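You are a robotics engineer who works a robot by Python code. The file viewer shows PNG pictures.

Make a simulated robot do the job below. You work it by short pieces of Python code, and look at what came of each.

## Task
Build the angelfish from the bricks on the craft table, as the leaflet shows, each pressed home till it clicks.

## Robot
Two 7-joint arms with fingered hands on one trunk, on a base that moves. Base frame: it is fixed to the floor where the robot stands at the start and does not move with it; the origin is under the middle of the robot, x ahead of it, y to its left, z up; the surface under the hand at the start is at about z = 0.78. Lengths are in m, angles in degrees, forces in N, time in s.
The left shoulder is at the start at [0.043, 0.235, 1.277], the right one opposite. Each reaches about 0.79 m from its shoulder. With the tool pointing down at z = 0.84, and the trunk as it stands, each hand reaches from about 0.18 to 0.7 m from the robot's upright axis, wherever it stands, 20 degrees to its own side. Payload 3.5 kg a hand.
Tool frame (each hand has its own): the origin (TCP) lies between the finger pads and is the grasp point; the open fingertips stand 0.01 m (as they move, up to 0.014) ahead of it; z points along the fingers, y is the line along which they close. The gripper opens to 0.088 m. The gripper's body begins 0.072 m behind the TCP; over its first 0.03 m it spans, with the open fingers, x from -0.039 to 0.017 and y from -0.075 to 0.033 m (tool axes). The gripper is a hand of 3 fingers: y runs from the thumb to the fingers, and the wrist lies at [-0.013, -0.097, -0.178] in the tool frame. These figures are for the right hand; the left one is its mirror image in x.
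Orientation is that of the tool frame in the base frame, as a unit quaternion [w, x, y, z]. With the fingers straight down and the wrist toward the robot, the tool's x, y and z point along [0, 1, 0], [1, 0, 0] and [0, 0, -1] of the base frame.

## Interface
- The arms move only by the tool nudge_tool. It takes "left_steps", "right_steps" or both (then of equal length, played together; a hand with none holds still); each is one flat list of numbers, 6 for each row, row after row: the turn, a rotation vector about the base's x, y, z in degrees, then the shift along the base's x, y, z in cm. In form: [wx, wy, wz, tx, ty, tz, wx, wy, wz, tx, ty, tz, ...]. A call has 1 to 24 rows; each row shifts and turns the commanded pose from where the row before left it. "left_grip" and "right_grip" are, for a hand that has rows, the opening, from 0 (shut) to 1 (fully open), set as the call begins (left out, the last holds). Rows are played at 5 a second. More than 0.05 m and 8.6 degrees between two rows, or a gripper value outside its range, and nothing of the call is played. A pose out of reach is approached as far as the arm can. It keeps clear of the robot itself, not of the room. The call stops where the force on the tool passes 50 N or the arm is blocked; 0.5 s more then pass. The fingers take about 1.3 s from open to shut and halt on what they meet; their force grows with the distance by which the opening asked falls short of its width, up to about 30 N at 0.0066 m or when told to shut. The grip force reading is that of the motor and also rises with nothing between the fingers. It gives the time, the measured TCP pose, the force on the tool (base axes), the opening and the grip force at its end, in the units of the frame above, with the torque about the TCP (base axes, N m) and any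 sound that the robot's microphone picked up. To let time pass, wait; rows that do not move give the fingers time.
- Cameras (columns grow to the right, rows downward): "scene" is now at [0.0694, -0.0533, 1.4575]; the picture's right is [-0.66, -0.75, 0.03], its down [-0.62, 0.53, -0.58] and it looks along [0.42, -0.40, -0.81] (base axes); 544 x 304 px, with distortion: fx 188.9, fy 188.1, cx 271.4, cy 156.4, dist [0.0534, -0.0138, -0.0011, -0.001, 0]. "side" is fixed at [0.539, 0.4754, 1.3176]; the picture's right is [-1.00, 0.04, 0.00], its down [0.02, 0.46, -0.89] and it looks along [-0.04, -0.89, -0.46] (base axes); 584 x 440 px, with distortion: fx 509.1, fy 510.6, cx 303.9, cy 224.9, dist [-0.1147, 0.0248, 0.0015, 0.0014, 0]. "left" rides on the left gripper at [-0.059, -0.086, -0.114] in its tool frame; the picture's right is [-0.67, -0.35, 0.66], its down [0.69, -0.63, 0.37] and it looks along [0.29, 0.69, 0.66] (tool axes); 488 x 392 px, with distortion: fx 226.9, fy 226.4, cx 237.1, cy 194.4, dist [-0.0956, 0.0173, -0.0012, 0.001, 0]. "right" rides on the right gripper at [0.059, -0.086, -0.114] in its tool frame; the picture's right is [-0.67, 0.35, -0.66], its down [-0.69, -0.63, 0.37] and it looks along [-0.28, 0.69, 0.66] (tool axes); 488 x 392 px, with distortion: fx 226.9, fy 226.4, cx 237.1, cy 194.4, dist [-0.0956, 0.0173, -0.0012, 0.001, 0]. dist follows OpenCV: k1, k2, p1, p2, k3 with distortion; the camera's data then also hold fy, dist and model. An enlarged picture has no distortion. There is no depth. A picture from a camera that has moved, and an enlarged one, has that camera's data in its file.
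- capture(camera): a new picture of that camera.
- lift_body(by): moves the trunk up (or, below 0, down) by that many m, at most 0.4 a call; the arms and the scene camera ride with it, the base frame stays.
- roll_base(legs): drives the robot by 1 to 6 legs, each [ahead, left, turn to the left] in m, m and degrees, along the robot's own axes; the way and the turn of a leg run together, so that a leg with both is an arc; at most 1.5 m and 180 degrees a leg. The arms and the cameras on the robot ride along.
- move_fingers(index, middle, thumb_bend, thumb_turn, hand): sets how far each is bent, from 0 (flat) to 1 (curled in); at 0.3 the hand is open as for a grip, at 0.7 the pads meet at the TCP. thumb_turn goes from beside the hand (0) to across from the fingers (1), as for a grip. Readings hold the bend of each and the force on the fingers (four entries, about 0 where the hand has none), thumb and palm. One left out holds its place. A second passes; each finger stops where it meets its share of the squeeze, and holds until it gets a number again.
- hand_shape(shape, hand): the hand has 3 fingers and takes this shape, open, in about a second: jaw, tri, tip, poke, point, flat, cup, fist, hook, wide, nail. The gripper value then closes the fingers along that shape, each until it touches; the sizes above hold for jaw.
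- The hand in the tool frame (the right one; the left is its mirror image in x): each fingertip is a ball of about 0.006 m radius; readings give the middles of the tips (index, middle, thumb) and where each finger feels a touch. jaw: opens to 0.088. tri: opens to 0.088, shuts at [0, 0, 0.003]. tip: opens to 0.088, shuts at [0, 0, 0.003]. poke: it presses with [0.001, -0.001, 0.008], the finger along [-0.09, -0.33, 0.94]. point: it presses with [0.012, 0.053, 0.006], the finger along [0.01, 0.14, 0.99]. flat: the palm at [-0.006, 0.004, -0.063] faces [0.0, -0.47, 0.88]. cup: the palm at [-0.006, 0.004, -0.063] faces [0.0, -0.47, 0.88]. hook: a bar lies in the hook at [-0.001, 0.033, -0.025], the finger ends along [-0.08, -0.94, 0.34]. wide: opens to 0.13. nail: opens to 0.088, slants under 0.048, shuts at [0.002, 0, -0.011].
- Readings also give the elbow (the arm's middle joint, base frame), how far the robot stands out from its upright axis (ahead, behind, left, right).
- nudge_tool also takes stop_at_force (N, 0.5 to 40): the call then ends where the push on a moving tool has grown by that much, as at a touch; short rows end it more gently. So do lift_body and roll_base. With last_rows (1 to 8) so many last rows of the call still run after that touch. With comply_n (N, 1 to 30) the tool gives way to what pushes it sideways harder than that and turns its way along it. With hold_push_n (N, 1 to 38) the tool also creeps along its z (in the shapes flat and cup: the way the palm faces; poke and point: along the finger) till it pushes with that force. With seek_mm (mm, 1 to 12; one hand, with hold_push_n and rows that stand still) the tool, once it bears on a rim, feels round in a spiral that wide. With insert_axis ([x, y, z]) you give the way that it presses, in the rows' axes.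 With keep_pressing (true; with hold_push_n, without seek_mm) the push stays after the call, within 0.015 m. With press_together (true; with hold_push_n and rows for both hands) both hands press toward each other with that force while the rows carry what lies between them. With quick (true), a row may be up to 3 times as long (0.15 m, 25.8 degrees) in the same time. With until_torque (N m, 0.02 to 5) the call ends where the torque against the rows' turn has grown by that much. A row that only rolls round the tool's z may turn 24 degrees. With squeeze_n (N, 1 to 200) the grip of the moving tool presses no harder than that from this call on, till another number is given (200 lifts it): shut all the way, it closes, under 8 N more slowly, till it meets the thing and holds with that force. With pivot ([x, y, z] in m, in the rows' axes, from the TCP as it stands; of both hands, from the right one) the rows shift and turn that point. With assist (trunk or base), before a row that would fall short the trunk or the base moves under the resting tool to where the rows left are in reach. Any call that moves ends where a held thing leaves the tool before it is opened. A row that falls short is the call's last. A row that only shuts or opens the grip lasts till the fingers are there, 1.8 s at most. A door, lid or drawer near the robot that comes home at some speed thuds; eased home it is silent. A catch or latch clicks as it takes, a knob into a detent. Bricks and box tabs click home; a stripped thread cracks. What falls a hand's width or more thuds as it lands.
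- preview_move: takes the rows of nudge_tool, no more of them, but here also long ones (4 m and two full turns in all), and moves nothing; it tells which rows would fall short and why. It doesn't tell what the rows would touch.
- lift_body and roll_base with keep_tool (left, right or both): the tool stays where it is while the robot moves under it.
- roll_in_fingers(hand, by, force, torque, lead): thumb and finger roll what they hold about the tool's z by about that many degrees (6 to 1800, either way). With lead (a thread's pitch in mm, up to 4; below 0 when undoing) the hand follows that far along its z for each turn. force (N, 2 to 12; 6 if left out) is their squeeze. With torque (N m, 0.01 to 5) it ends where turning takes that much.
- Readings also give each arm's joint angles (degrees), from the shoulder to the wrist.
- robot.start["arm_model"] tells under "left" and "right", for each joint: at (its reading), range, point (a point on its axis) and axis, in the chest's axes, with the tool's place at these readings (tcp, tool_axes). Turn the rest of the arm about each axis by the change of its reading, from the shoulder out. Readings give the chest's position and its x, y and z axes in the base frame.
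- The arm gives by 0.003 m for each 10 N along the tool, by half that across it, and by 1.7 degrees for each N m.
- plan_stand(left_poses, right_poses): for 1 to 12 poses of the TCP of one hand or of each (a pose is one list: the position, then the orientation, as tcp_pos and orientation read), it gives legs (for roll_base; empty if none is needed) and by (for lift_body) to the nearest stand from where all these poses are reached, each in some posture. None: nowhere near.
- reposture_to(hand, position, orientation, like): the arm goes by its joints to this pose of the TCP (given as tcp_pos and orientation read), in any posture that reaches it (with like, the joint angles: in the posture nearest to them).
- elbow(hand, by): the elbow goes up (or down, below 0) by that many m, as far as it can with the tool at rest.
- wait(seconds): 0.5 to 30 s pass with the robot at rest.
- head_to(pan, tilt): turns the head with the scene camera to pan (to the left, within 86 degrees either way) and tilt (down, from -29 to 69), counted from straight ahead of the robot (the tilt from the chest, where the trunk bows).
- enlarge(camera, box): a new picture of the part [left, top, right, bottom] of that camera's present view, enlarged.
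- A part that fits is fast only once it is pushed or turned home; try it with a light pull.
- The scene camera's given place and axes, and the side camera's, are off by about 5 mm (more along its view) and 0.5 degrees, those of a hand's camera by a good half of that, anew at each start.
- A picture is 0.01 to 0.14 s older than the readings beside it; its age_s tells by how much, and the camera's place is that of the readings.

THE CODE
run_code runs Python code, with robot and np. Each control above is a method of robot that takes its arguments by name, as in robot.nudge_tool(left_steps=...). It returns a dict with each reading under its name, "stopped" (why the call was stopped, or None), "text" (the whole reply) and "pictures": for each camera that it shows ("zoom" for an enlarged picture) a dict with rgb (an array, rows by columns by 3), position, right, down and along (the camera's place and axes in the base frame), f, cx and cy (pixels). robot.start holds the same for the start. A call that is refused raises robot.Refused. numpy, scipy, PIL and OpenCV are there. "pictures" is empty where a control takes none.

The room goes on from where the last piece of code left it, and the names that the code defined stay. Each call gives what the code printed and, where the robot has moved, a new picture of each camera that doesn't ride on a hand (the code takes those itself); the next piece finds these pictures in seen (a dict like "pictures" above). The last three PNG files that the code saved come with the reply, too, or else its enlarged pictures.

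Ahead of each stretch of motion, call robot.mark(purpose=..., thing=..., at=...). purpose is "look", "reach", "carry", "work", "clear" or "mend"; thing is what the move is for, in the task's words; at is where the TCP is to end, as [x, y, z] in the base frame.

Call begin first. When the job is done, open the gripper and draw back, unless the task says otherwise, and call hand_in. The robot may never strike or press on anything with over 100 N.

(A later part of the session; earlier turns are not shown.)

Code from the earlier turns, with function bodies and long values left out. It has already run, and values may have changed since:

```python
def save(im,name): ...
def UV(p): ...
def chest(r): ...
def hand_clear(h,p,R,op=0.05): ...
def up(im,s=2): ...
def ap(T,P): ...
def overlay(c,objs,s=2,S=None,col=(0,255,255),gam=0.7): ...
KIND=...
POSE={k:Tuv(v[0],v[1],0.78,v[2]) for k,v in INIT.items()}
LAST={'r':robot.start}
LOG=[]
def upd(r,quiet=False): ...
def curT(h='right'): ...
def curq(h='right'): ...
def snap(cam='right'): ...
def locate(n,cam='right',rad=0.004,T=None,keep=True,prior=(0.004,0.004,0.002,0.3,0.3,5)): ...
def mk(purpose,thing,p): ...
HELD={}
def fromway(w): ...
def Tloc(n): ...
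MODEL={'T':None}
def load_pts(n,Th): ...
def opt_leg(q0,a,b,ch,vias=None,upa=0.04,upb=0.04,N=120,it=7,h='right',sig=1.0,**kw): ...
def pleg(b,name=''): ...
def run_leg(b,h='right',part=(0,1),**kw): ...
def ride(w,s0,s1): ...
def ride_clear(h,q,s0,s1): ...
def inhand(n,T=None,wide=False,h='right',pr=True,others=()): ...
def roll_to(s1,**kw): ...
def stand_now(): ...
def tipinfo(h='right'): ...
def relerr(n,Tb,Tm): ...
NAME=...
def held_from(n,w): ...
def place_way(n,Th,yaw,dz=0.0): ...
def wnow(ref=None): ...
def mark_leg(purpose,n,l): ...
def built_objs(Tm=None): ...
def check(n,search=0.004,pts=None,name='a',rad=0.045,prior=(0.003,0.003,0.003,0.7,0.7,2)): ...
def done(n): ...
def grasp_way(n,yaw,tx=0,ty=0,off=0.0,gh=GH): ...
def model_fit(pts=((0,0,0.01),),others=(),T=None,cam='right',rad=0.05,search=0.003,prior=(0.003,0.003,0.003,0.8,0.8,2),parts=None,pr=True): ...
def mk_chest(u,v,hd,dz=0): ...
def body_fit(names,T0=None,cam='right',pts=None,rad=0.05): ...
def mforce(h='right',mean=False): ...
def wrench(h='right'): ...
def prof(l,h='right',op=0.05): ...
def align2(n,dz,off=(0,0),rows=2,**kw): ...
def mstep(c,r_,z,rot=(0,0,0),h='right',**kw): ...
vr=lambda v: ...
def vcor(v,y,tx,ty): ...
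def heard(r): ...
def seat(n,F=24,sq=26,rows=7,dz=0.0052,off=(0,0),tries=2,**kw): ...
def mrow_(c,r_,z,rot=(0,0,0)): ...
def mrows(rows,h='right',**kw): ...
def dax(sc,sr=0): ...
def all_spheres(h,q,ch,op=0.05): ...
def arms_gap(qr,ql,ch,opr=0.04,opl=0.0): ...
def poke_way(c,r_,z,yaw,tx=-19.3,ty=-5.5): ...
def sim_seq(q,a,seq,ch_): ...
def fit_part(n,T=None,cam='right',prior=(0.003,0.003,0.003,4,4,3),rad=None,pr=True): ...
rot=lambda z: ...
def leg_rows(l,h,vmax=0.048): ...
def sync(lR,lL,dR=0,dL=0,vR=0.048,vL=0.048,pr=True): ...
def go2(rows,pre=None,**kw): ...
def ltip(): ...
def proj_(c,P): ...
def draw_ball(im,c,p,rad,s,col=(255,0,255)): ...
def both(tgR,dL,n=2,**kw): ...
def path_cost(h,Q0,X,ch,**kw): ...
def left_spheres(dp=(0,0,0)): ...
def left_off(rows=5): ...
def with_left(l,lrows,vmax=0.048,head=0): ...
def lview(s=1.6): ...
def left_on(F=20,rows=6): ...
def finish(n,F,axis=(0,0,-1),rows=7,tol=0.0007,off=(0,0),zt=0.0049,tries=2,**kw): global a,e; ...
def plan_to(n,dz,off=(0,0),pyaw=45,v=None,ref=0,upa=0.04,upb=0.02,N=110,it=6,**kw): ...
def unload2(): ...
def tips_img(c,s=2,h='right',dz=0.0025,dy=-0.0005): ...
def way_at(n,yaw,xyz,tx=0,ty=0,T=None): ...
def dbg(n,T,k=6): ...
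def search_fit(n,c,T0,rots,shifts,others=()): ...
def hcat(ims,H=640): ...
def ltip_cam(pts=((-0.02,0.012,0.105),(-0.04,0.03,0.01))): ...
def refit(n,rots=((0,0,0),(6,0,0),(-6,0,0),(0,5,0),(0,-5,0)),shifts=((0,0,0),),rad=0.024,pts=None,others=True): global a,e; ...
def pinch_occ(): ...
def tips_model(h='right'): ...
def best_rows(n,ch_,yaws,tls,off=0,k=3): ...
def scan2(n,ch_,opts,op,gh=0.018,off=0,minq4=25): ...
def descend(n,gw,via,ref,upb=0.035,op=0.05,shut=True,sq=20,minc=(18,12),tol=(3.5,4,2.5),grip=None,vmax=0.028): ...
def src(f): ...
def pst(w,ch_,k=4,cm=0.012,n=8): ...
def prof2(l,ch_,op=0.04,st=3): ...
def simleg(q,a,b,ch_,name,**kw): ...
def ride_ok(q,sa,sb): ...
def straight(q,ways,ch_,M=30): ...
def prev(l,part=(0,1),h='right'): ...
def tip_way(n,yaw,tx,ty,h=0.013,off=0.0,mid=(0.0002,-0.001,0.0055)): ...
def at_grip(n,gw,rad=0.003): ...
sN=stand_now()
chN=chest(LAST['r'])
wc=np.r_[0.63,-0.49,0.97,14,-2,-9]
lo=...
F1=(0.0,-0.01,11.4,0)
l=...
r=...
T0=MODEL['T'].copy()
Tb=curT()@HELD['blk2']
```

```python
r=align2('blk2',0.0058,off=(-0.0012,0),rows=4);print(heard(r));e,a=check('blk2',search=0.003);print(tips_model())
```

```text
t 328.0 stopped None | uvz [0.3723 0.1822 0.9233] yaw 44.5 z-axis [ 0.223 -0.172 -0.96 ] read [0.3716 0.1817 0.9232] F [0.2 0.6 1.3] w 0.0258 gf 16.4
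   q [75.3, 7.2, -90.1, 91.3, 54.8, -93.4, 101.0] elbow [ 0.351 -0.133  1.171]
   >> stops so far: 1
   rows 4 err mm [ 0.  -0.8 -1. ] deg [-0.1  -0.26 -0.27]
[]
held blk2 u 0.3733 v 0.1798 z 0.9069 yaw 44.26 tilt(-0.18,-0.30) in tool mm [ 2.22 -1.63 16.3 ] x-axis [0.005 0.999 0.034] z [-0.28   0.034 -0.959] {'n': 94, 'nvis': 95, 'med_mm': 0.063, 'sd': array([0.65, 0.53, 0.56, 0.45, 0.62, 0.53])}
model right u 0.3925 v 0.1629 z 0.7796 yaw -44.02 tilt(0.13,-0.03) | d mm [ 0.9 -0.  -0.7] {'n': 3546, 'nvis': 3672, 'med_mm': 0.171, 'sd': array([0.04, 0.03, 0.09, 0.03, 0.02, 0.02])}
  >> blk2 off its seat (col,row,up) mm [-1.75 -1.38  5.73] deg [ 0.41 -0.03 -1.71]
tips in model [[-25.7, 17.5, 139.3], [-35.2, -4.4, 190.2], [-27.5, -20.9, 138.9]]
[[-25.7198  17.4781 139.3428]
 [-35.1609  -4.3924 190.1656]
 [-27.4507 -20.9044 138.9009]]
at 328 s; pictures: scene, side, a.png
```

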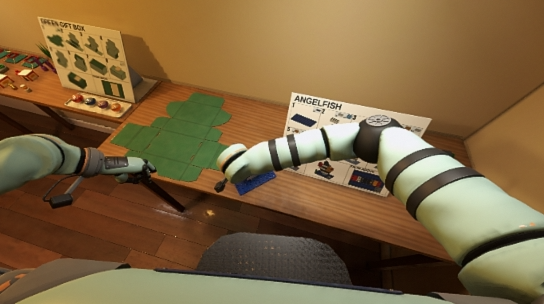

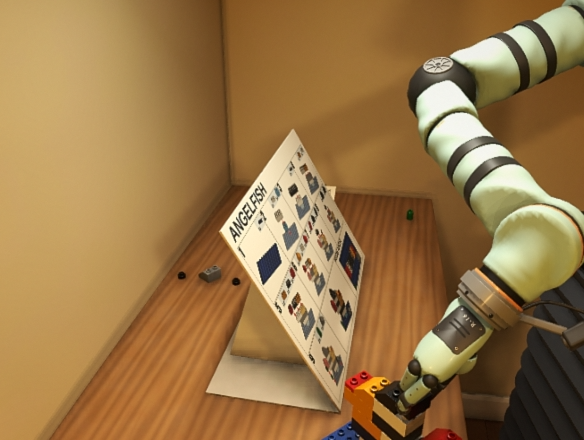

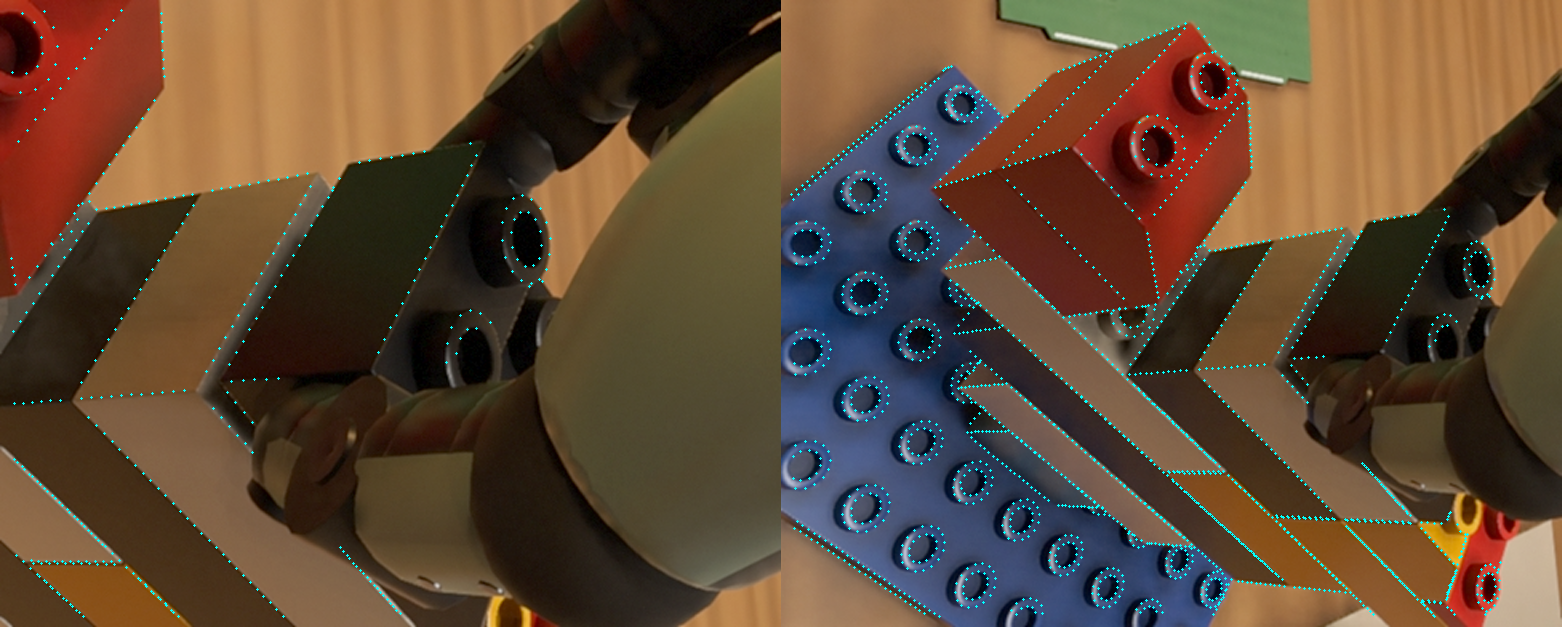

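```python
ok=finish('blk2',10,dax(0.1,0),off=(-0.0003,0),zt=0.0052,tol=0.0006);print(ok)
```

```text
t 328.5 stopped None | uvz [0.3735 0.1818 0.923 ] yaw 46.1 z-axis [ 0.228 -0.166 -0.96 ] read [0.3727 0.1823 0.9223] F [-0.2  0.2  0. ] w 0.0258 gf 16.5
   q [75.5, 7.7, -90.3, 91.6, 54.2, -91.8, 99.2] elbow [ 0.354 -0.133  1.176]
   >> stops so far: 1
held blk2 u 0.3748 v 0.1795 z 0.9065 yaw 45.87 tilt(-0.08,-0.26) in tool mm [ 2.14 -1.48 16.5 ] x-axis [0.007 0.999 0.035] z [-0.281  0.036 -0.959] {'n': 93, 'nvis': 95, 'med_mm': 0.073, 'sd': array([0.67, 0.53, 0.56, 0.46, 0.63, 0.54])}
model right u 0.3926 v 0.1624 z 0.7787 yaw -43.87 tilt(0.14,-0.10) | d mm [ 0.1 -0.5 -0.9] {'n': 3454, 'nvis': 3591, 'med_mm': 0.172, 'sd': array([0.04, 0.03, 0.08, 0.03, 0.02, 0.03])}
  >> blk2 off its seat (col,row,up) mm [-0.97 -0.08  6.14] deg [ 0.26 -0.05 -0.25]
t 328.9 stopped None | uvz [0.3739 0.1805 0.9234] yaw 46.0 z-axis [ 0.226 -0.167 -0.96 ] read [0.373  0.1814 0.9221] F [ 0.  -0.2  0.3] w 0.0258 gf 15.6
   q [75.5, 7.7, -90.3, 91.5, 54.1, -91.6, 99.1] elbow [ 0.354 -0.133  1.176]
   >> stops so far: 1
held blk2 u 0.3750 v 0.1781 z 0.9071 yaw 45.76 tilt(-0.14,-0.19) in tool mm [ 2.17 -1.58 16.34] x-axis [0.006 0.999 0.034] z [-0.279  0.035 -0.96 ] {'n': 94, 'nvis': 95, 'med_mm': 0.059, 'sd': array([0.66, 0.53, 0.56, 0.45, 0.63, 0.54])}
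model right u 0.3926 v 0.1611 z 0.7798 yaw -44.06 tilt(0.10,-0.11) | d mm [ 0.  -1.4  1.1] {'n': 3402, 'nvis': 3545, 'med_mm': 0.174, 'sd': array([0.04, 0.03, 0.09, 0.03, 0.02, 0.03])}
  >> blk2 off its seat (col,row,up) mm [-0.88 -0.01  5.6 ] deg [ 0.22 -0.13 -0.18]
t 330.6 stopped None | uvz [0.374  0.1814 0.9165] yaw 46.0 z-axis [ 0.228 -0.164 -0.96 ] read [0.3742 0.1813 0.9148] F [-0.2  2.5  8.7] w 0.0258 gf 16.2
   q [74.7, 7.5, -90.9, 90.6, 52.8, -90.5, 98.7] elbow [ 0.353 -0.133  1.168]
   >> heard: click | stops so far: 1
   t 330.6 tips [[-0.0005, 0.0182, 0.0029], [-0.0065, -0.0018, -0.0492], [-0.0001, -0.0202, 0.0016]] ff [15.4, 0.0, 0.0, 0.1, 14.1, 0.1] w 0.0258 gf 16.2
   mean [0.09, 0.99, 5.52] torque [-0.02, -0.05, 0.02]
   on model F(col,row,z) [ 1.9 -1.7 -8.7] line at neck joints (col,row) mm [array([  1.7, -16.1]), array([  5.9, -19.8])]
held blk2 u 0.3755 v 0.1791 z 0.9013 yaw 46.41 tilt(-1.06,-0.07) in tool mm [ 1.68 -1.26 15.22] x-axis [0.014 1.    0.025] z [-0.266  0.028 -0.963] {'n': 92, 'nvis': 92, 'med_mm': 0.053, 'sd': array([0.68, 0.53, 0.56, 0.46, 0.63, 0.55])}
model right u 0.3918 v 0.1628 z 0.7800 yaw -44.04 tilt(0.07,-0.14) | d mm [-0.8  1.7  0.2] {'n': 3444, 'nvis': 3593, 'med_mm': 0.169, 'sd': array([0.04, 0.03, 0.09, 0.03, 0.02, 0.03])}
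  >> blk2 off its seat (col,row,up) mm [ 0.63  0.49 -0.33] deg [ 0.73 -0.85  0.44]
HEARD ['heard: click']
True
at 331 s; pictures: scene, side, a.png
```

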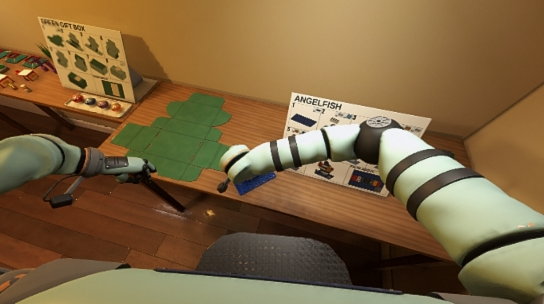

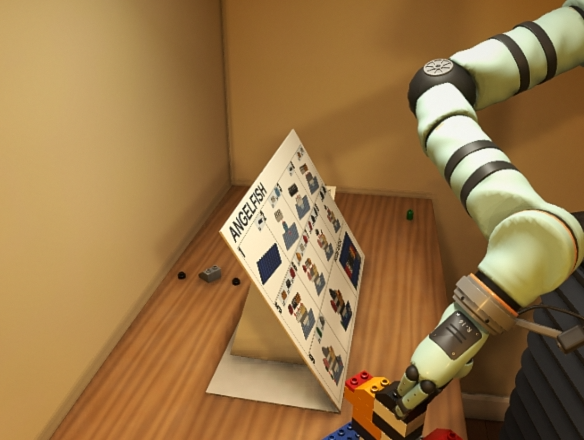

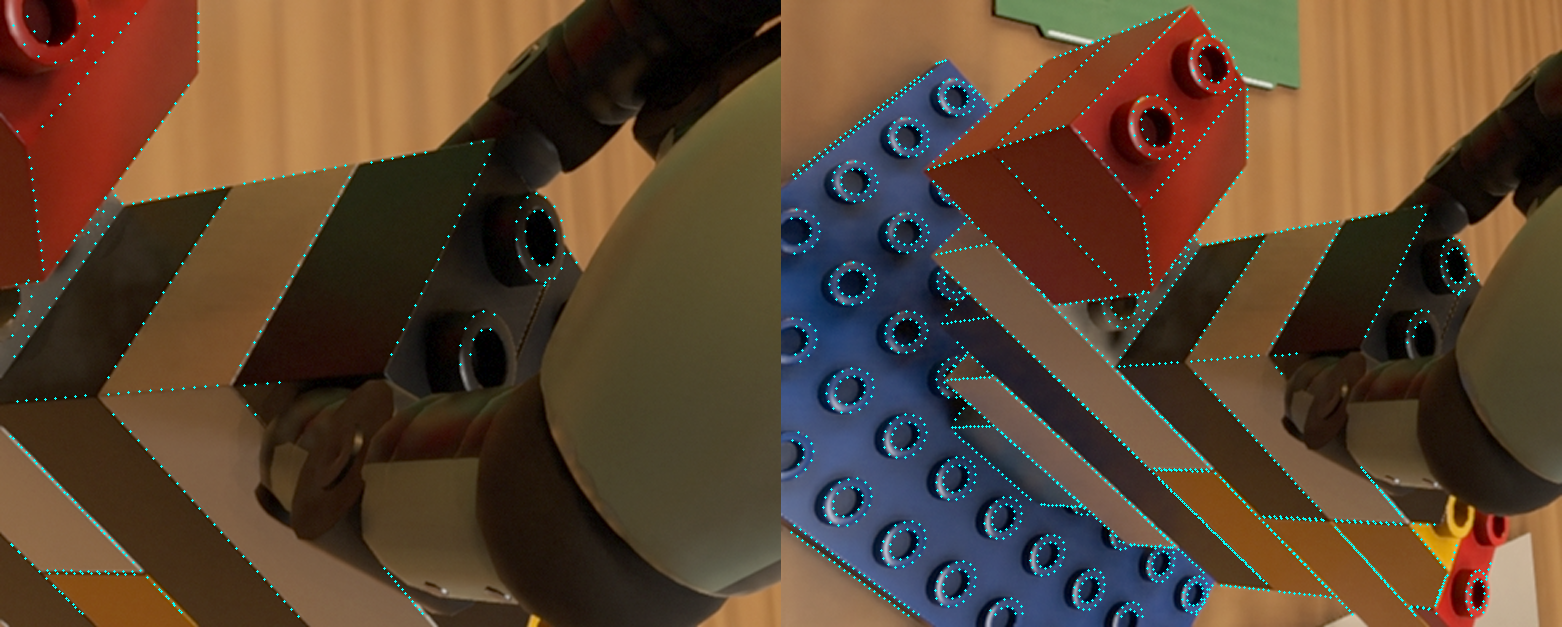

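```python
done('blk2');sF=stand_now();ch0=chest(LAST['r'])
X1=(0.05,-0.18,59,0);chX=mk_chest(*X1)
gsb=grasp_way('blkSB',-75.4,5,0,off=-0.003,gh=0.0165);gsb[3]+=360;print(gsb,(hand_clear('right',*fromway(gsb),op=0.05)*1000).round())
print(pst(gsb,chX,k=1,n=40))
RES={}
for yr in (70,110):
    wr0=np.r_[0.42,0.02,1.01,yr,0,0]
    lr0=simleg(curq(),wnow(46),wr0,ch0,'retract',upa=0.04,upb=0,skip=('blk2',),N=40,it=3)
    w1=ride(wr0,sF,X1);print(w1.round(2))
    v=[[0.42,-0.08,1.0,w1[3]+30,0,0],[0.44,-0.35,1.0,215,0,0],[0.56,-0.58,0.95,270,3,0]]
    la=simleg(lr0['Q'][-1],w1,gsb,chX,'there',vias=v,upa=0,upb=0.05,skip=('blkSB',),N=100,it=7,op=0.05);prof2(la,chX,st=4);RES[yr]=(lr0,la)
```

```text
[  0.61    -0.6146   0.794  284.5925   5.       0.    ] [35. 31. 27. 26. 21. 24. 26. 20. 21. 25. 23. 46. 35. 33. 55. 46. 51. 66.]
[([-53, 59, 8, 78, 61, -62, 136], 60), ([-53, 59, 8, 78, -153, 62, -77], 60), ([-53, 72, -8, 78, 65, -50, 144], 68), ([-53, 72, -8, 78, -141, 50, -62], 68), ([-47, 82, -28, 78, 67, -39, 152], 68), ([-47, 43, 28, 78, 52, -75, 123], 67), ([-47, 82, -28, 78, -133, 39, -48], 68), ([-41, 87, -40, 78, 67, -34, 156], 68), ([-41, 34, 40, 78, 46, -82, 115], 68), ([-41, 87, -40, 78, -130, 34, -41], 68), ([-35, 89, -50, 79, 66, -30, 159], 68), ([-35, 27, 50, 79, 39, -86, 107], 68), ([-35, 89, -50, 79, -129, 30, -36], 68), ([-29, 23, 59, 79, 33, -88, 99], 68), ([-29, 91, -59, 79, 65, -27, 162], 68), ([-29, 91, -59, 79, -129, 27, -32], 68), ([-23, 19, 67, 79, 27, -88, 91], 68), ([-23, 19, 67, 79, 155, 88, -140], 68), ([-23, 92, -67, 79, -129, 25, -28], 68), ([-17, 92, -76, 79, -129, 23, -24], 68), ([-17, 17, 76, 79, 21, -88, 84], 68), ([-17, 17, 76, 79, 150, 88, -148], 68), ([-11, 16, 84, 79, 145, 87, -154], 68), ([-11, 16, 84, 79, 15, -87, 77], 68), ([-11, 93, -84, 79,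 -130, 21, -20], 68), ([-5, 16, 92, 79, 140, 85, -160], 68), ([-5, 16, 92, 79, 9, -85, 69], 68), ([-5, 93, -92, 79, -131, 19, -15], 68), ([1, 93, -100, 79, -133, 17, -10], 68), ([1, 16, 100, 79, 3, -83, 61], 68), ([7, 18, 108, 79, -3, -79, 53], 66), ([7, 92, -108, 79, -136, 15, -4], 68), ([13, 21, 116, 79, -10, -75, 45], 49), ([13, 91, -117, 79, -140, 13, 3], 68), ([19, 24, 125, 79, -17, -70, 36], 35), ([19, 90, -125, 79, 38, -12, -160], 68), ([19, 90, -125, 79, -148, 12, 14], 68), ([25, 30, 135, 79, -24, -63, 25], 22), ([25, 88, -135, 79, 25, -10, -143], 68), ([145, 134, 134, 68, -127, 29, -46], 68)]
retract cost 0.32 arm/hand/self/joint/err/viol/len [188 115 105  28   0   0  23] qend [ 75  54 -81 116  77 -50  41]
[  0.31   0.15   1.01 118.26   0.     0.  ]
there cost 1.43 arm/hand/self/joint/err/viol/len [ 46  23 141  14   2   0 105] qend [  21   89 -129   79   34  -11 -155]
0 [  0.31   0.15   1.01 118.26   0.     0.  ] [ 75  54 -81 116  77 -50  41] 148 226 164 28
4 [  0.33   0.09   1.   129.3   -0.01  -0.01] [ 73  65 -83 122  89 -43  15] 158 191 153 22
8 [  0.37   0.02   1.   143.02  -0.09  -0.01] [ 68  78 -82 126 111 -42 -21] 141 152 174 18
12 [  0.4   -0.06   1.   159.12  -0.29   0.01] [ 59  91 -79 128 133 -52 -57] 104 112 148 16
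16 [  0.44  -0.16   0.99 177.09  -0.64   0.18] [ 52 104 -80 129 146 -67 -86] 79 70 160 15
20 [  0.47  -0.26   0.99 196.29  -1.     0.71] [  46  114  -85  128  146  -79 -109] 65 41 213 16
24 [  0.49  -0.36   0.98 215.94  -1.06   1.88] [  41  121  -91  129  133  -81 -130] 54 31 280 15
28 [  0.5   -0.44   0.96 235.27  -0.66   3.46] [  36  124 -100  130  111  -73 -146] 47 37 305 14
32 [  0.52  -0.5    0.94 253.54   0.1    4.96] [  31  124 -110  128   83  -58 -156] 59 62 313 16
36 [  0.53  -0.56   0.91 270.1    1.28   5.65] [  28  119 -120  120   52  -42 -154] 97 61 320 18
40 [  0.58  -0.6    0.86 282.22   3.36   3.36] [  24  106 -126  101   29  -25 -149] 108 37 333 21
44 [  0.61  -0.61   0.81 284.57   4.98   0.05] [  23   92 -130   82   34  -12 -156] 82 25 337 16
retract cost 0.55 arm/hand/self/joint/err/viol/len [137 128 105  31   0   0  42] qend [ 73  49 -75 100 123 -61 -28]
[  0.31   0.15   1.01 158.26   0.     0.  ]
there cost 1.47 arm/hand/self/joint/err/viol/len [ 61  23 135  12   2   0 103] qend [  21   89 -128   79   35  -11 -156]
0 [  0.31   0.15   1.01 158.26   0.     0.  ] [ 73  49 -75 100 123 -61 -28] 133 212 223 41
4 [  0.33   0.09   1.   166.61  -0.45   0.1 ] [ 68  58 -73 107 129 -66 -39] 126 177 215 35
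8 [  0.37   0.02   1.   176.2   -0.87   0.24] [ 62  68 -71 114 136 -72 -51] 130 137 168 28
12 [  0.4   -0.06   0.99 186.33  -1.16   0.43] [ 55  81 -70 121 143 -79 -67] 102 93 139 21
16 [  0.43  -0.16   0.99 196.4   -1.15   0.75] [ 46  97 -70 127 146 -84 -85] 82 59 154 17
20 [  0.46  -0.26   0.99 207.25  -0.76   1.4 ] [  38  112  -74  130  143  -84 -108] 70 42 213 14
24 [  0.49  -0.37   0.98 223.25  -0.23   2.74] [  31  123  -84  132  128  -79 -134] 64 37 287 12
28 [  0.5   -0.46   0.97 242.13   0.12   4.32] [  26  128  -95  132  103  -66 -152] 62 50 303 12
32 [  0.52  -0.52   0.95 260.     0.5    5.52] [  22  127 -106  129   74  -51 -159] 82 76 309 13
36 [  0.54  -0.57   0.92 276.21   1.26   5.79] [  21  121 -117  119   41  -38 -153] 118 69 317 19
40 [  0.58  -0.61   0.87 285.12   3.27   3.11] [  20  106 -123  100   24  -24 -147] 99 31 333 24
44 [  0.61  -0.61   0.81 284.61   4.96   0.06] [  22   92 -129   82   35  -12 -157] 82 25 337 15
at 331 s; pictures: none, as the robot has not moved
```

```python
gsb=grasp_way('blkSB',-75.4,4,0,off=-0.0015,gh=0.0165);gsb[3]+=360
Th=held_from('blkSB',gsb);pw=place_way('blkSB',Th,226,0.008);print(pw)
la=RES[70][1]
for v in ([[0.54,-0.56,0.94,262,3,3],[0.47,-0.33,1.0,222,0,0],[0.42,0.0,1.01,215,0,0]],):
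    lb=simleg(la['Q'][-1],gsb,pw,chX,'back',vias=v,upa=0.05,upb=0.025,skip=('blkSB',),load=load_pts('blkSB',Th),N=110,it=7,op=0.03);prof2(lb,chX,st=3)
```

```text
[  0.3785   0.1722   0.9452 225.9504   4.059   -0.1384]
back cost 1.56 arm/hand/self/joint/err/viol/len [ 66  21 180  13   2   0 103] qend [  75   25  -75   53  149 -119  -86]
0 [  0.61  -0.61   0.79 284.59   4.     0.  ] [  23   89 -131   79   36  -12 -155] 66 21 336 16
3 [  0.6   -0.61   0.84 282.39   3.5    1.47] [  26   99 -130   90   34  -18 -154] 98 28 337 17
6 [  0.56  -0.61   0.87 276.     2.23   4.89] [  26  108 -128  105   34  -28 -146] 111 36 331 19
9 [  0.53  -0.58   0.91 265.6    0.97   7.15] [  28  118 -125  118   49  -38 -150] 117 62 320 22
12 [  0.51  -0.55   0.94 253.55   0.11   7.33] [  30  126 -117  126   72  -49 -155] 95 92 310 17
15 [  0.5   -0.5    0.97 240.48  -0.48   6.26] [  31  130 -107  130   97  -62 -155] 75 86 304 14
18 [  0.49  -0.44   0.99 226.7   -0.82   4.46] [  34  131  -96  131  120  -75 -146] 73 63 303 13
21 [  0.49  -0.36   1.01 214.84  -0.75   2.43] [  37  127  -84  131  139  -85 -130] 86 57 284 13
24 [  0.48  -0.27   1.01 208.32  -0.27   0.95] [  41  118  -75  130  148  -89 -112] 93 68 233 14
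27 [  0.47  -0.19   1.01 205.54   0.44  -0.06] [ 46 104 -68 127 150 -93 -95] 97 69 196 14
30 [  0.45  -0.11   1.01 205.38   1.23  -0.72] [ 53  89 -67 120 150 -96 -82] 100 69 177 14
33 [  0.44  -0.04   1.   207.31   2.02  -1.07] [  60   74  -68  110  149 -100  -75] 104 71 183 15
36 [  0.42   0.03   0.99 211.05   2.71  -1.1 ] [  65   61  -71   98  149 -105  -73] 112 77 203 15
39 [  0.41   0.09   0.98 216.22   3.3   -0.86] [  70   48  -73   84  150 -110  -75] 121 87 229 14
42 [  0.39   0.14   0.97 222.13   3.78  -0.43] [  74   35  -75   68  151 -116  -79] 132 119 219 13
45 [  0.38   0.17   0.95 225.95   4.06  -0.14] [  75   25  -75   53  149 -119  -86] 146 140 192 15
at 331 s; pictures: none, as the robot has not moved
```

```python
wr0=np.r_[0.41,0.04,1.01,70,0,0]
lr0=opt_leg(curq(),wnow(46),wr0,ch0,upa=0.04,upb=0,skip=('blk2',),N=60,it=4,op=0.05);pleg(lr0)
print(ride_ok(lr0['Q'][-1],sF,X1),ride_clear('left',curq('left'),sF,X1))
if lr0['info'][5]<1.5 and lr0['info'][4]<3:
    mk('clear',NAME['blk2'],fromway(wr0)[0]);r=run_leg(lr0,grip=0.58,pre=unload2(),vmax=0.048);print(heard(r))
    if not r['stopped'] and not heard(r):
        mk('reach',NAME['blkSB'],fromway(gsb)[0]);upd(robot.hand_shape(shape='jaw',hand='right'));r=roll_to(X1)
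```

```text
cost 0.30 arm/hand/self/joint/err/viol/len [197 136 105  28   0   0  22] qend [ 74  50 -80 116  76 -54  45]
(array([139., 137.]), 73) [348. 411.]
t 333.2 stopped None | uvz [0.4123 0.0393 1.0093] yaw 70.3 z-axis [-0.004 -0.001 -1.   ] read [0.4106 0.0392 1.0085] F [ 0.2 -0.2  0.2] w 0.0489 gf 0.1
   q [73.8, 49.6, -79.0, 115.4, 76.0, -54.5, 44.4] elbow [ 0.372 -0.339  1.241]
   >> stops so far: 1
   rows 10 err mm [ 2.3 -0.7 -0.7] deg [-0.07  0.21  0.33]
[]
leg [-0.0619, -0.1708, 48.26] stand [ 0.0456 -0.1821 58.2139  0.0016]
t 336.9 stopped None | uvz [0.285  0.1493 1.0096] yaw 117.7 z-axis [-0.001 -0.004 -1.   ] read [0.2846 0.1502 1.0083] F [ 0.7  0.2 -0.3] w 0.0811 gf 0.0
   q [73.8, 49.5, -79.0, 115.3, 75.9, -54.6, 44.5] elbow [ 0.536 -0.139  1.242]
   >> stops so far: 1
at 337 s; pictures: scene, side
```

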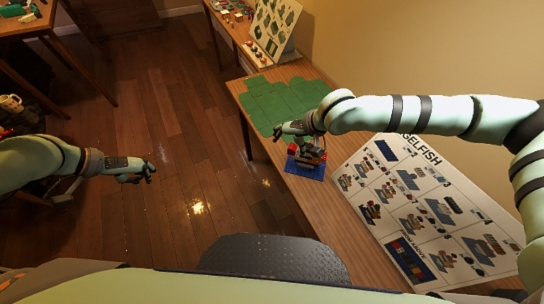

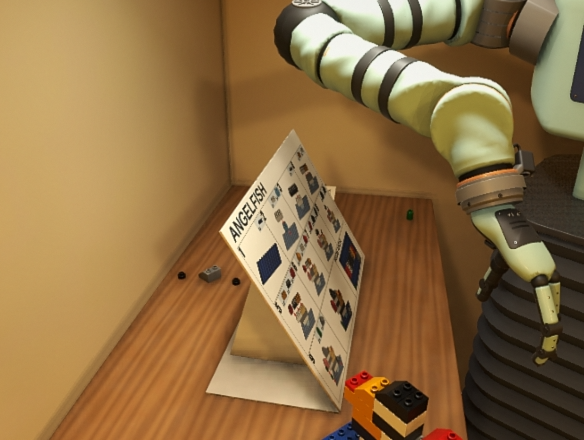

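```python
chN=chest(LAST['r'])
v=[[0.41,-0.08,1.0,150,0,0],[0.46,-0.35,1.0,212,0,2],[0.55,-0.57,0.94,268,1,5]]
la=opt_leg(curq(),wnow(118),gsb,chN,vias=v,upa=0,upb=0.05,skip=('blkSB',),N=140,it=8,op=0.05,endm=0.01,want=(0.05,0.04));pleg(la);prof2(la,chN,st=3);prev(la)
```

```text
cost 2.33 arm/hand/self/joint/err/viol/len [ 66  21 146  12   2   0 107] qend [  27   88 -134   78   40  -12 -159]
0 [  0.29   0.15   1.01 117.66   0.16   0.15] [ 74  50 -79 115  76 -54  44] 141 244 159 29
3 [  0.31   0.11   1.01 125.86   0.31   0.37] [ 72  59 -79 120  85 -49  26] 148 219 149 24
6 [  0.33   0.06   1.01 135.63   0.47   0.64] [ 70  68 -80 124  99 -46   2] 161 191 153 20
9 [  0.36   0.01   1.02 146.88   0.62   0.93] [ 65  79 -77 127 118 -49 -25] 152 161 176 17
12 [  0.39  -0.06   1.02 159.1    0.73   1.26] [ 60  90 -75 129 134 -58 -50] 129 132 152 15
15 [  0.42  -0.13   1.02 171.87   0.78   1.63] [ 54 101 -75 130 146 -68 -72] 112 108 157 14
18 [  0.45  -0.21   1.02 185.15   0.76   2.11] [ 50 111 -78 130 150 -79 -91] 102 84 188 14
21 [  0.47  -0.3    1.01 199.59   0.69   2.87] [  45  120  -83  130  147  -85 -111] 93 69 237 14
24 [  0.49  -0.37   1.   214.67   0.68   4.  ] [  42  126  -89  130  135  -85 -128] 83 52 293 14
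27 [  0.5   -0.43   0.99 229.57   0.77   5.3 ] [  40  128  -97  130  118  -78 -143] 72 56 307 14
30 [  0.51  -0.48   0.97 243.97   0.95   6.51] [  37  129 -105  130   98  -68 -153] 69 69 306 14
33 [  0.53  -0.52   0.95 257.58   1.24   7.41] [  35  127 -114  127   76  -56 -158] 80 81 309 14
36 [  0.54  -0.56   0.93 270.13   1.7    7.52] [  33  121 -122  120   54  -44 -157] 101 74 316 15
39 [  0.57  -0.59   0.88 280.39   2.56   5.51] [  32  111 -129  106   35  -31 -152] 120 43 329 18
42 [  0.6   -0.61   0.84 283.9    3.55   1.81] [  29   99 -132   90   36  -19 -157] 100 31 337 15
45 [  0.61  -0.61   0.79 284.59   4.     0.  ] [  27   88 -134   78   40  -12 -159] 66 21 334 13
every row is in reach
right fingertips at the last pose, as now bent (base frame): [[0.486, -0.77, 0.786], [0.472, -0.773, 0.786], [0.476, -0.673, 0.795]]
at 340 s; pictures: scene, side
```

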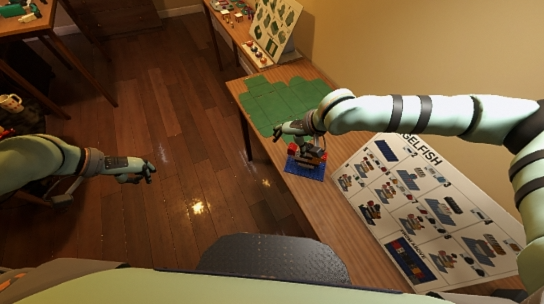

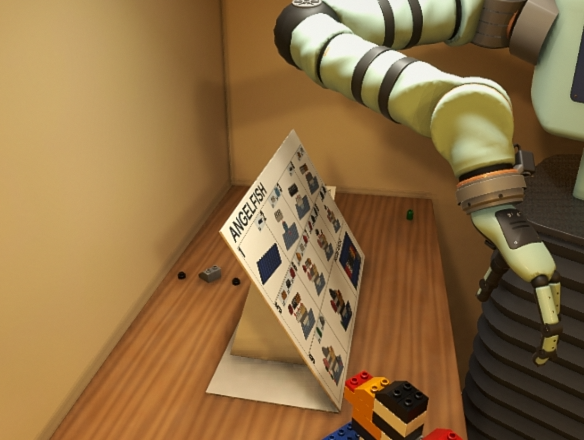

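```python
X=la['X'];k=np.where(X[:,2]>gsb[2]+0.062)[0][-1];pt=k/(len(X)-1);print(pt,X[k])
mark_leg('reach','blkSB',la);r=run_leg(la,part=(0,pt),grip=0.56,vmax=0.045);tipinfo()
T,c=locate('blkSB',rad=0.008,prior=(0.006,0.006,0.003,0.4,0.4,6));im=overlay(c,[(KIND['blkSB'],T)],1.6)
c=snap('right');save(hcat([im,up(c['rgb'],2)]),'a')
```

```text
0.6853932584269663 [  0.5852  -0.6032   0.8584 283.0031   3.1222   3.5218]
t 346.2 stopped None | uvz [ 0.5862 -0.6063  0.8572] yaw -77.3 z-axis [ 0.05   0.068 -0.996] read [ 0.5862 -0.6046  0.8571] F [-0.1  0.3  0. ] w 0.0494 gf 0.0
   q [26.8, 104.5, -126.8, 98.6, 33.2, -25.3, -152.7] elbow [ 0.524 -0.44   1.314]
   >> stops so far: 1
   rows 25 err mm [ 1.  -3.  -1.2] deg [ 0.07 -0.11 -0.28]
   t 346.2 tips [[0.0052, 0.0309, 0.0026], [-0.0094, 0.0308, 0.0032], [0.0002, -0.0321, 0.0019]] ff [0.0, 0.1, 0.0, 0.1, 0.1, 0.1] w 0.0494 gf 0.0
blkSB right u 0.6132 v -0.6134 z 0.7790 yaw 14.53 tilt(0.05,0.20) | d mm [ 1.9 -1.7  1.3] {'n': 205, 'nvis': 212, 'med_mm': 0.085, 'sd': array([0.09, 0.24, 0.44, 0.27, 0.27, 0.24])}
at 346 s; pictures: scene, side, a.png
```

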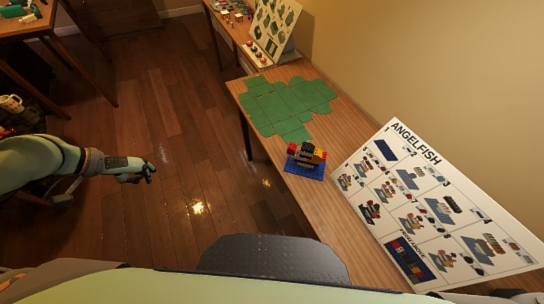

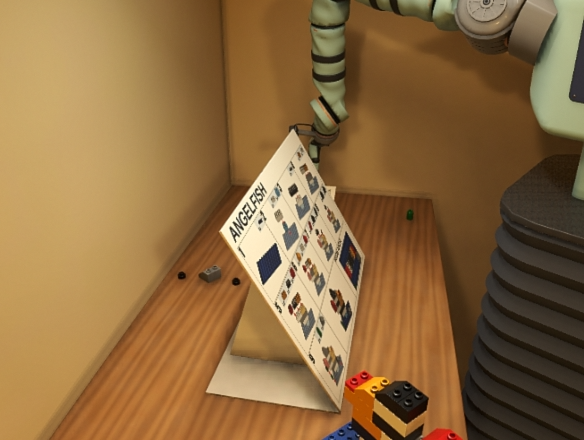

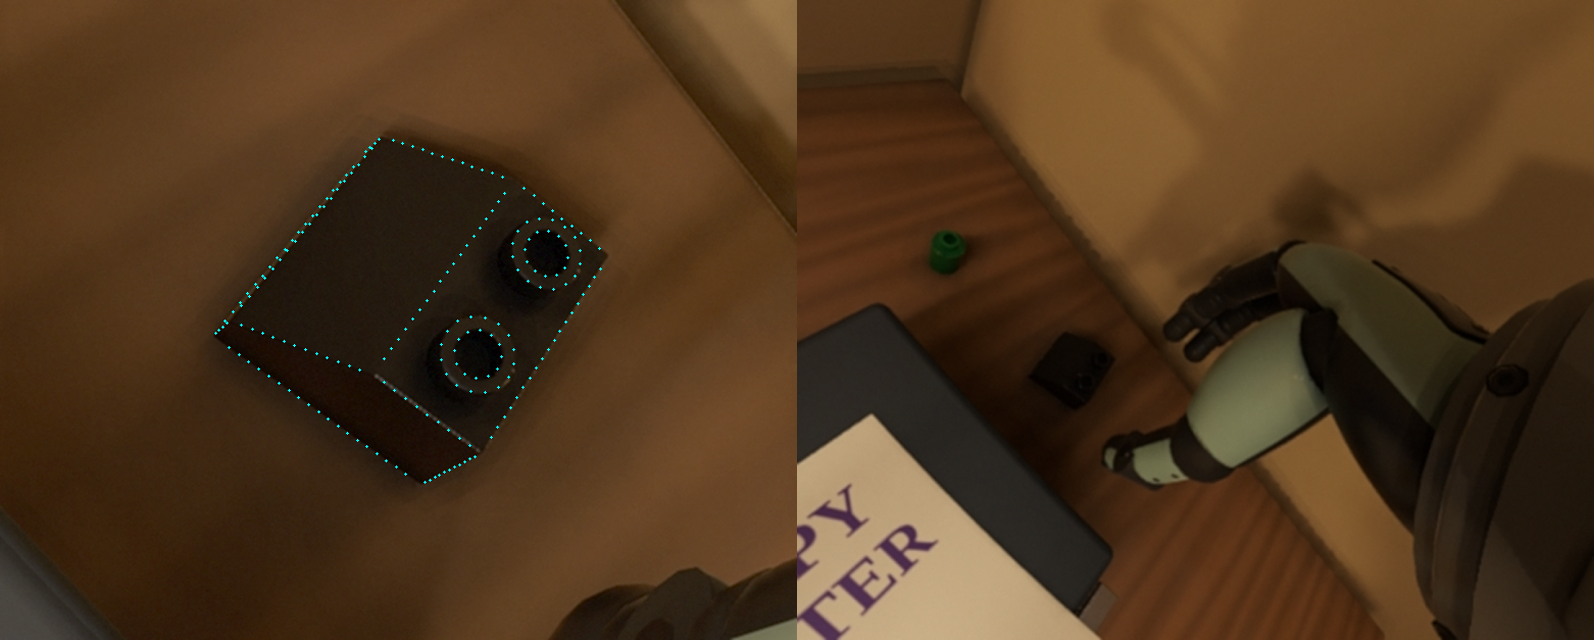

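```python
POSE['blkSB']=T
Tg,cg=locate('grB',rad=0.008,prior=(0.006,0.006,0.001,0.2,0.2,1));POSE['grB']=Tg
gsb=grasp_way('blkSB',-75.4,4,0,off=-0.0015,gh=0.0165);gsb[3]+=360;print(gsb)
descend('blkSB',gsb,np.r_[gsb[0]-0.008,gsb[1]+0.002,gsb[2]+0.05,284,3.6,1],283,upb=0.035,op=0.05,sq=20,vmax=0.024);tipinfo()
T=curT()@HELD['blkSB'] if 'blkSB' in HELD else POSE['blkSB']
print('tips in part',np.round([ap(np.linalg.inv(T),ap(curT(),np.array(t)+[0,-0.0005,0.0025]))*1000 for t in LAST['r']['right_fingertips']],1).tolist())
```

```text
grB right u 0.6995 v -0.5971 z 0.7797 yaw 0.00 tilt(-0.02,0.08) | d mm [ 3.  -1.7  0.5] {'n': 80, 'nvis': 81, 'med_mm': 0.109, 'sd': array([0.38, 0.35, 0.78, 0.19, 0.19, 1.  ])}
[  0.6133  -0.6158   0.7953 284.5262   4.       0.    ]
 cost 0.45 arm/hand/self/joint/err/viol/len [ 68  23 334  12   0   0   7] qend [  27   88 -135   78   41  -12 -160]
t 347.6 stopped None | uvz [ 0.6117 -0.614   0.7969] yaw -75.1 z-axis [-0.017  0.068 -0.998] read [ 0.612  -0.6131  0.7959] F [-0.2 -0.9  0.5] w 0.0494 gf 0.2
   q [26.5, 89.2, -132.4, 79.9, 40.3, -13.7, -159.7] elbow [ 0.539 -0.415  1.24 ]
   >> stops so far: 1
   rows 5 err mm [-1.6  1.9  1.6] deg [ 0.01 -0.05  0.41]
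blkSB right u 0.6121 v -0.6116 z 0.7804 yaw 14.61 tilt(-0.09,0.21) | d mm [-1.1  1.8  1.4] {'n': 125, 'nvis': 137, 'med_mm': 0.053, 'sd': array([0.17, 0.33, 0.46, 0.32, 0.33, 0.31])}
in tool [ 1.  -1.  16.6] expected [ 0.5 -1.2 16.5]
t 349.3 stopped None | uvz [ 0.6118 -0.6138  0.7972] yaw -75.0 z-axis [-0.016  0.067 -0.998] read [ 0.6121 -0.6129  0.7962] F [-0.6 -0.4  0.8] w 0.0248 gf 20.2
   q [26.5, 89.2, -132.3, 80.0, 40.3, -13.8, -159.6] elbow [ 0.539 -0.415  1.24 ]
   >> stops so far: 1
   tips [[0.0057, 0.0182, 0.0027], [-0.0091, 0.0176, 0.003], [0.0007, -0.02, 0.0022]] ff [11.6, 7.0, 0.1, 0.1, 18.4, 0.0]
held blkSB u 0.6118 v -0.6111 z 0.7807 yaw 13.59 tilt(0.19,-1.11) in tool mm [ 0.6  -1.53 16.69] x-axis [ 1.     0.024 -0.001] z [-0.    -0.049 -0.999] {'n': 91, 'nvis': 102, 'med_mm': 0.041, 'sd': array([0.22, 0.47, 0.57, 0.78, 0.64, 0.39])}
   t 349.3 tips [[0.0057, 0.0182, 0.0027], [-0.0091, 0.0176, 0.003], [0.0007, -0.02, 0.0022]] ff [11.6, 7.0, 0.1, 0.1, 18.4, 0.0] w 0.0248 gf 20.2
tips in part [[5.6, -19.6, 10.5], [-9.2, -19.4, 10.3], [-0.3, 18.4, 12.9]]
at 349 s; pictures: scene, side, a.png
```

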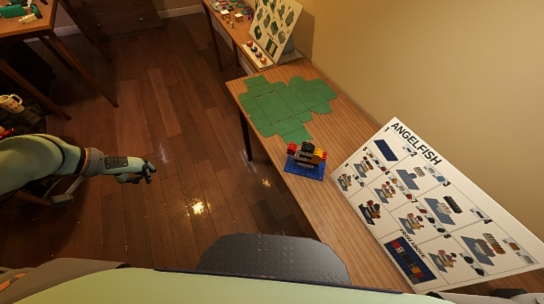

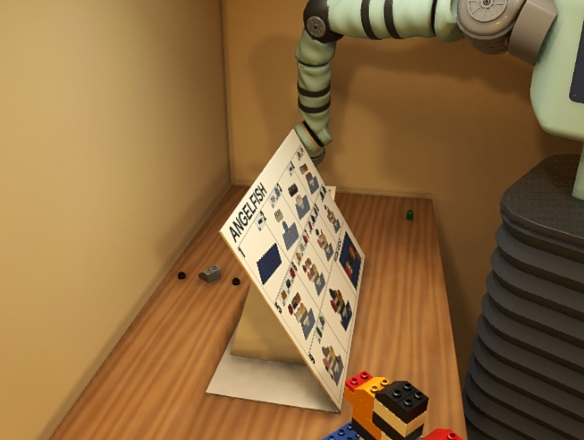

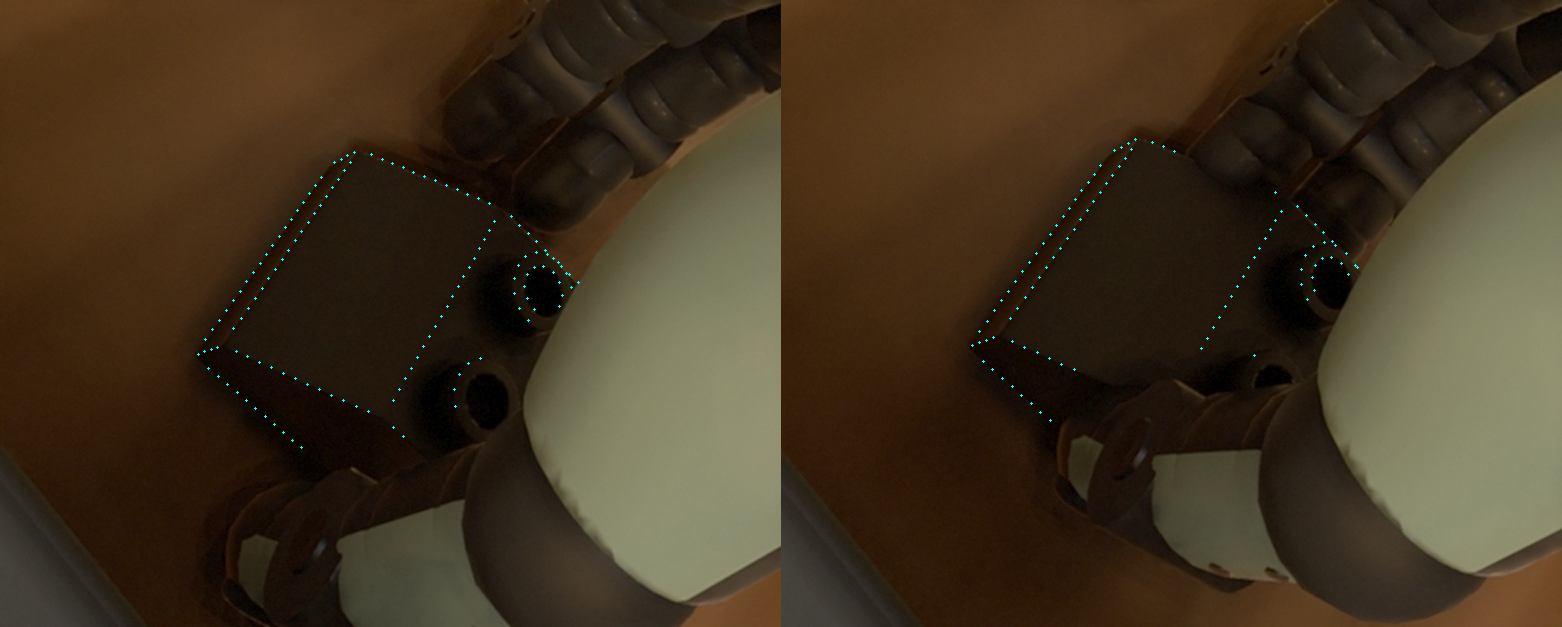

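```python
v=[[0.54,-0.56,0.94,262,3,5],[0.48,-0.33,1.015,215,0,1],[0.43,0.0,1.015,208,2,-1]]
lb=plan_to('blkSB',0.012,pyaw=226,v=v,ref=285,upa=0.05,upb=0.025,N=140,it=8,want=(0.05,0.04));prof2(lb,chest(LAST['r']),st=4)
if lb['info'][0]>45 and lb['info'][1]>18 and lb['info'][3]>9 and lb['info'][4]<4 and lb['info'][5]<1.5:
    mark_leg('carry','blkSB',lb);r=run_leg(lb,vmax=0.045);print(heard(r));e,a=check('blkSB',search=0.006)
```

```text
back  cost 2.28 arm/hand/self/joint/err/viol/len [ 69  22 181  11   2   0 100] qend [  76   21  -76   45  152 -123  -89]
0 [  0.61  -0.61   0.8  284.96   3.93   0.08] [  27   89 -133   79   41  -13 -160] 69 22 335 12
4 [  0.59  -0.61   0.85 281.47   4.15   2.73] [  29  102 -130   95   36  -21 -156] 99 30 335 16
8 [  0.54  -0.59   0.91 271.31   4.36   6.91] [  32  117 -127  114   43  -33 -154] 126 54 322 18
12 [  0.52  -0.54   0.95 256.08   4.03   7.61] [  33  128 -116  126   72  -48 -159] 99 98 307 13
16 [  0.51  -0.47   0.98 239.11   3.38   5.88] [  35  130 -101  131  103  -67 -152] 76 73 304 13
20 [  0.5   -0.37   1.   222.25   2.65   3.27] [  40  125  -86  131  131  -84 -132] 86 45 293 13
24 [  0.48  -0.26   1.01 212.86   2.27   1.59] [  45  112  -74  129  145  -93 -108] 96 63 235 15
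28 [  0.47  -0.15   1.01 210.11   2.22   0.91] [ 53  93 -70 122 149 -99 -87] 103 73 190 15
32 [  0.44  -0.06   1.01 211.4    2.32   0.67] [  62   74  -71  110  150 -104  -76] 110 76 184 14
36 [  0.42   0.03   1.   215.32   2.49   0.47] [  69   57  -74   94  151 -109  -74] 120 82 208 13
40 [  0.4    0.11   0.98 220.91   2.68   0.18] [  73   40  -76   74  152 -115  -78] 133 99 231 12
44 [  0.38   0.17   0.96 226.71   2.85  -0.13] [  77   24  -77   50  153 -123  -87] 160 142 189 11
t 356.0 stopped None | uvz [0.3782 0.1739 0.9468] yaw -132.8 z-axis [ 0.028  0.037 -0.999] read [0.3784 0.1736 0.9471] F [0.4 0.2 0.7] w 0.0231 gf 20.3
   q [74.9, 20.6, -73.5, 45.1, 150.1, -124.5, -87.6] elbow [ 0.436 -0.036  1.195]
   >> stops so far: 1
   rows 25 err mm [-0.3  1.7 -2.7] deg [-0.1   0.22 -0.13]
[]
held blkSB u 0.3821 v 0.1757 z 0.9302 yaw -43.64 tilt(-1.45,-1.94) in tool mm [ 1.68 -3.16 16.73] x-axis [1.    0.015 0.   ] z [ 0.    -0.004 -1.   ] {'n': 108, 'nvis': 109, 'med_mm': 0.077, 'sd': array([0.19, 0.45, 0.53, 0.71, 0.52, 0.35])}
model right u 0.3940 v 0.1639 z 0.7785 yaw -44.04 tilt(-0.20,0.09) | d mm [ 2.2  1.1 -1.5] {'n': 3481, 'nvis': 3601, 'med_mm': 0.192, 'sd': array([0.03, 0.03, 0.1 , 0.02, 0.02, 0.03])}
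  >> blkSB off its seat (col,row,up) mm [-0.25  0.41 10.96] deg [2.32 0.51 0.39]
at 356 s; pictures: scene, side, a.png
```

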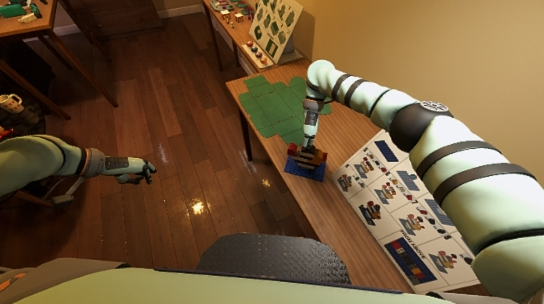

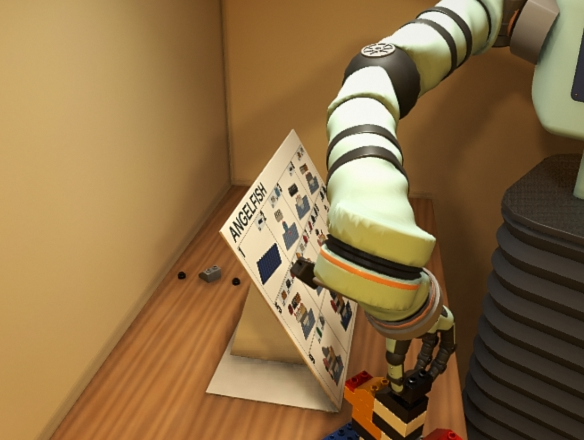

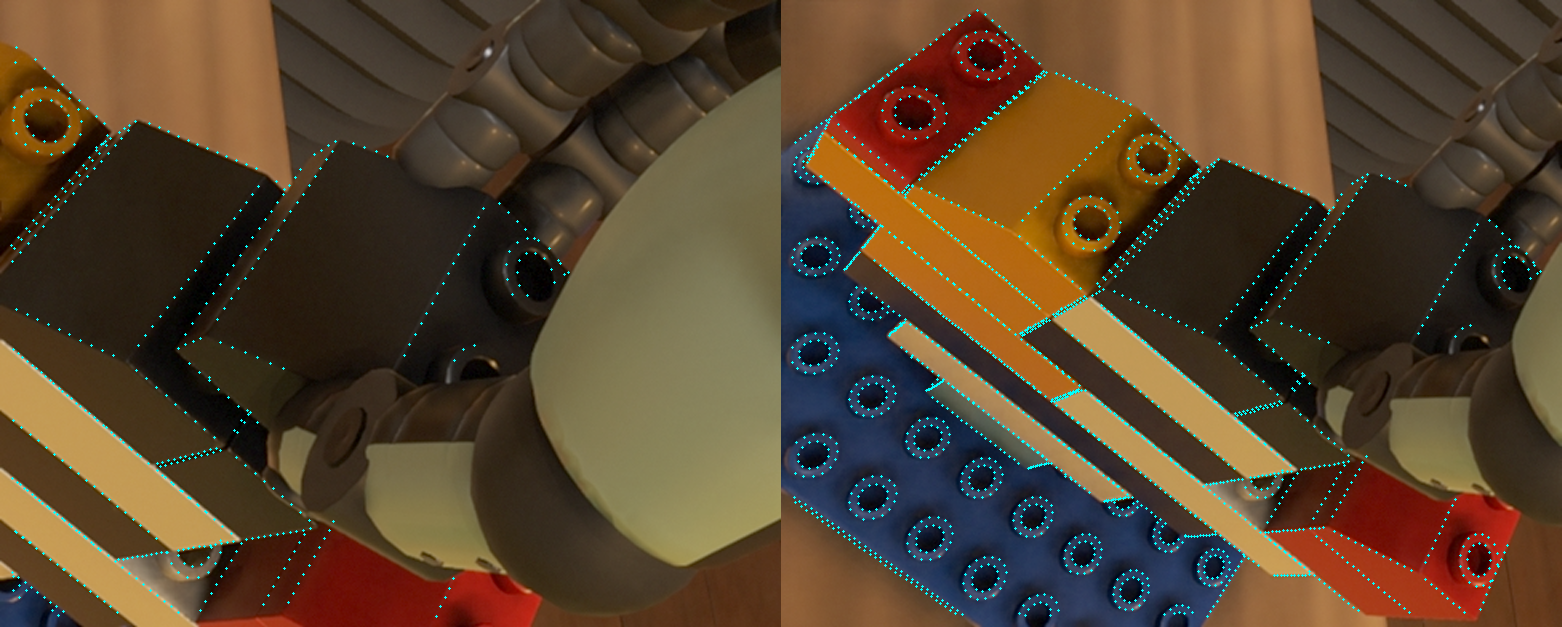

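```python
r=align2('blkSB',0.0056,off=(-0.0001,0),rows=2);print(heard(r));e,a=check('blkSB',search=0.003)
```

```text
t 356.8 stopped None | uvz [0.3787 0.1742 0.9421] yaw -133.3 z-axis [ 0.014  0.007 -1.   ] read [0.3798 0.1744 0.9424] F [ 0.7 -0.5 -0.2] w 0.0231 gf 20.1
   q [75.2, 17.8, -73.8, 39.0, 152.5, -127.5, -88.3] elbow [ 0.423 -0.026  1.198]
   >> stops so far: 1
   rows 2 err mm [0.3 0.1 0.6] deg [ 0.35 -0.41 -0.14]
[]
held blkSB u 0.3823 v 0.1755 z 0.9254 yaw -44.17 tilt(-0.63,-0.31) in tool mm [ 1.66 -3.18 16.72] x-axis [1.    0.014 0.001] z [ 0.001 -0.003 -1.   ] {'n': 110, 'nvis': 111, 'med_mm': 0.065, 'sd': array([0.19, 0.45, 0.49, 0.66, 0.5 , 0.34])}
model right u 0.3938 v 0.1641 z 0.7786 yaw -44.05 tilt(-0.30,-0.06) | d mm [-0.2  0.2  0.1] {'n': 3447, 'nvis': 3591, 'med_mm': 0.19, 'sd': array([0.03, 0.03, 0.1 , 0.02, 0.02, 0.03])}
  >> blkSB off its seat (col,row,up) mm [0.29 0.83 6.1 ] deg [ 0.42 -0.06 -0.12]
at 357 s; pictures: scene, side, a.png
```

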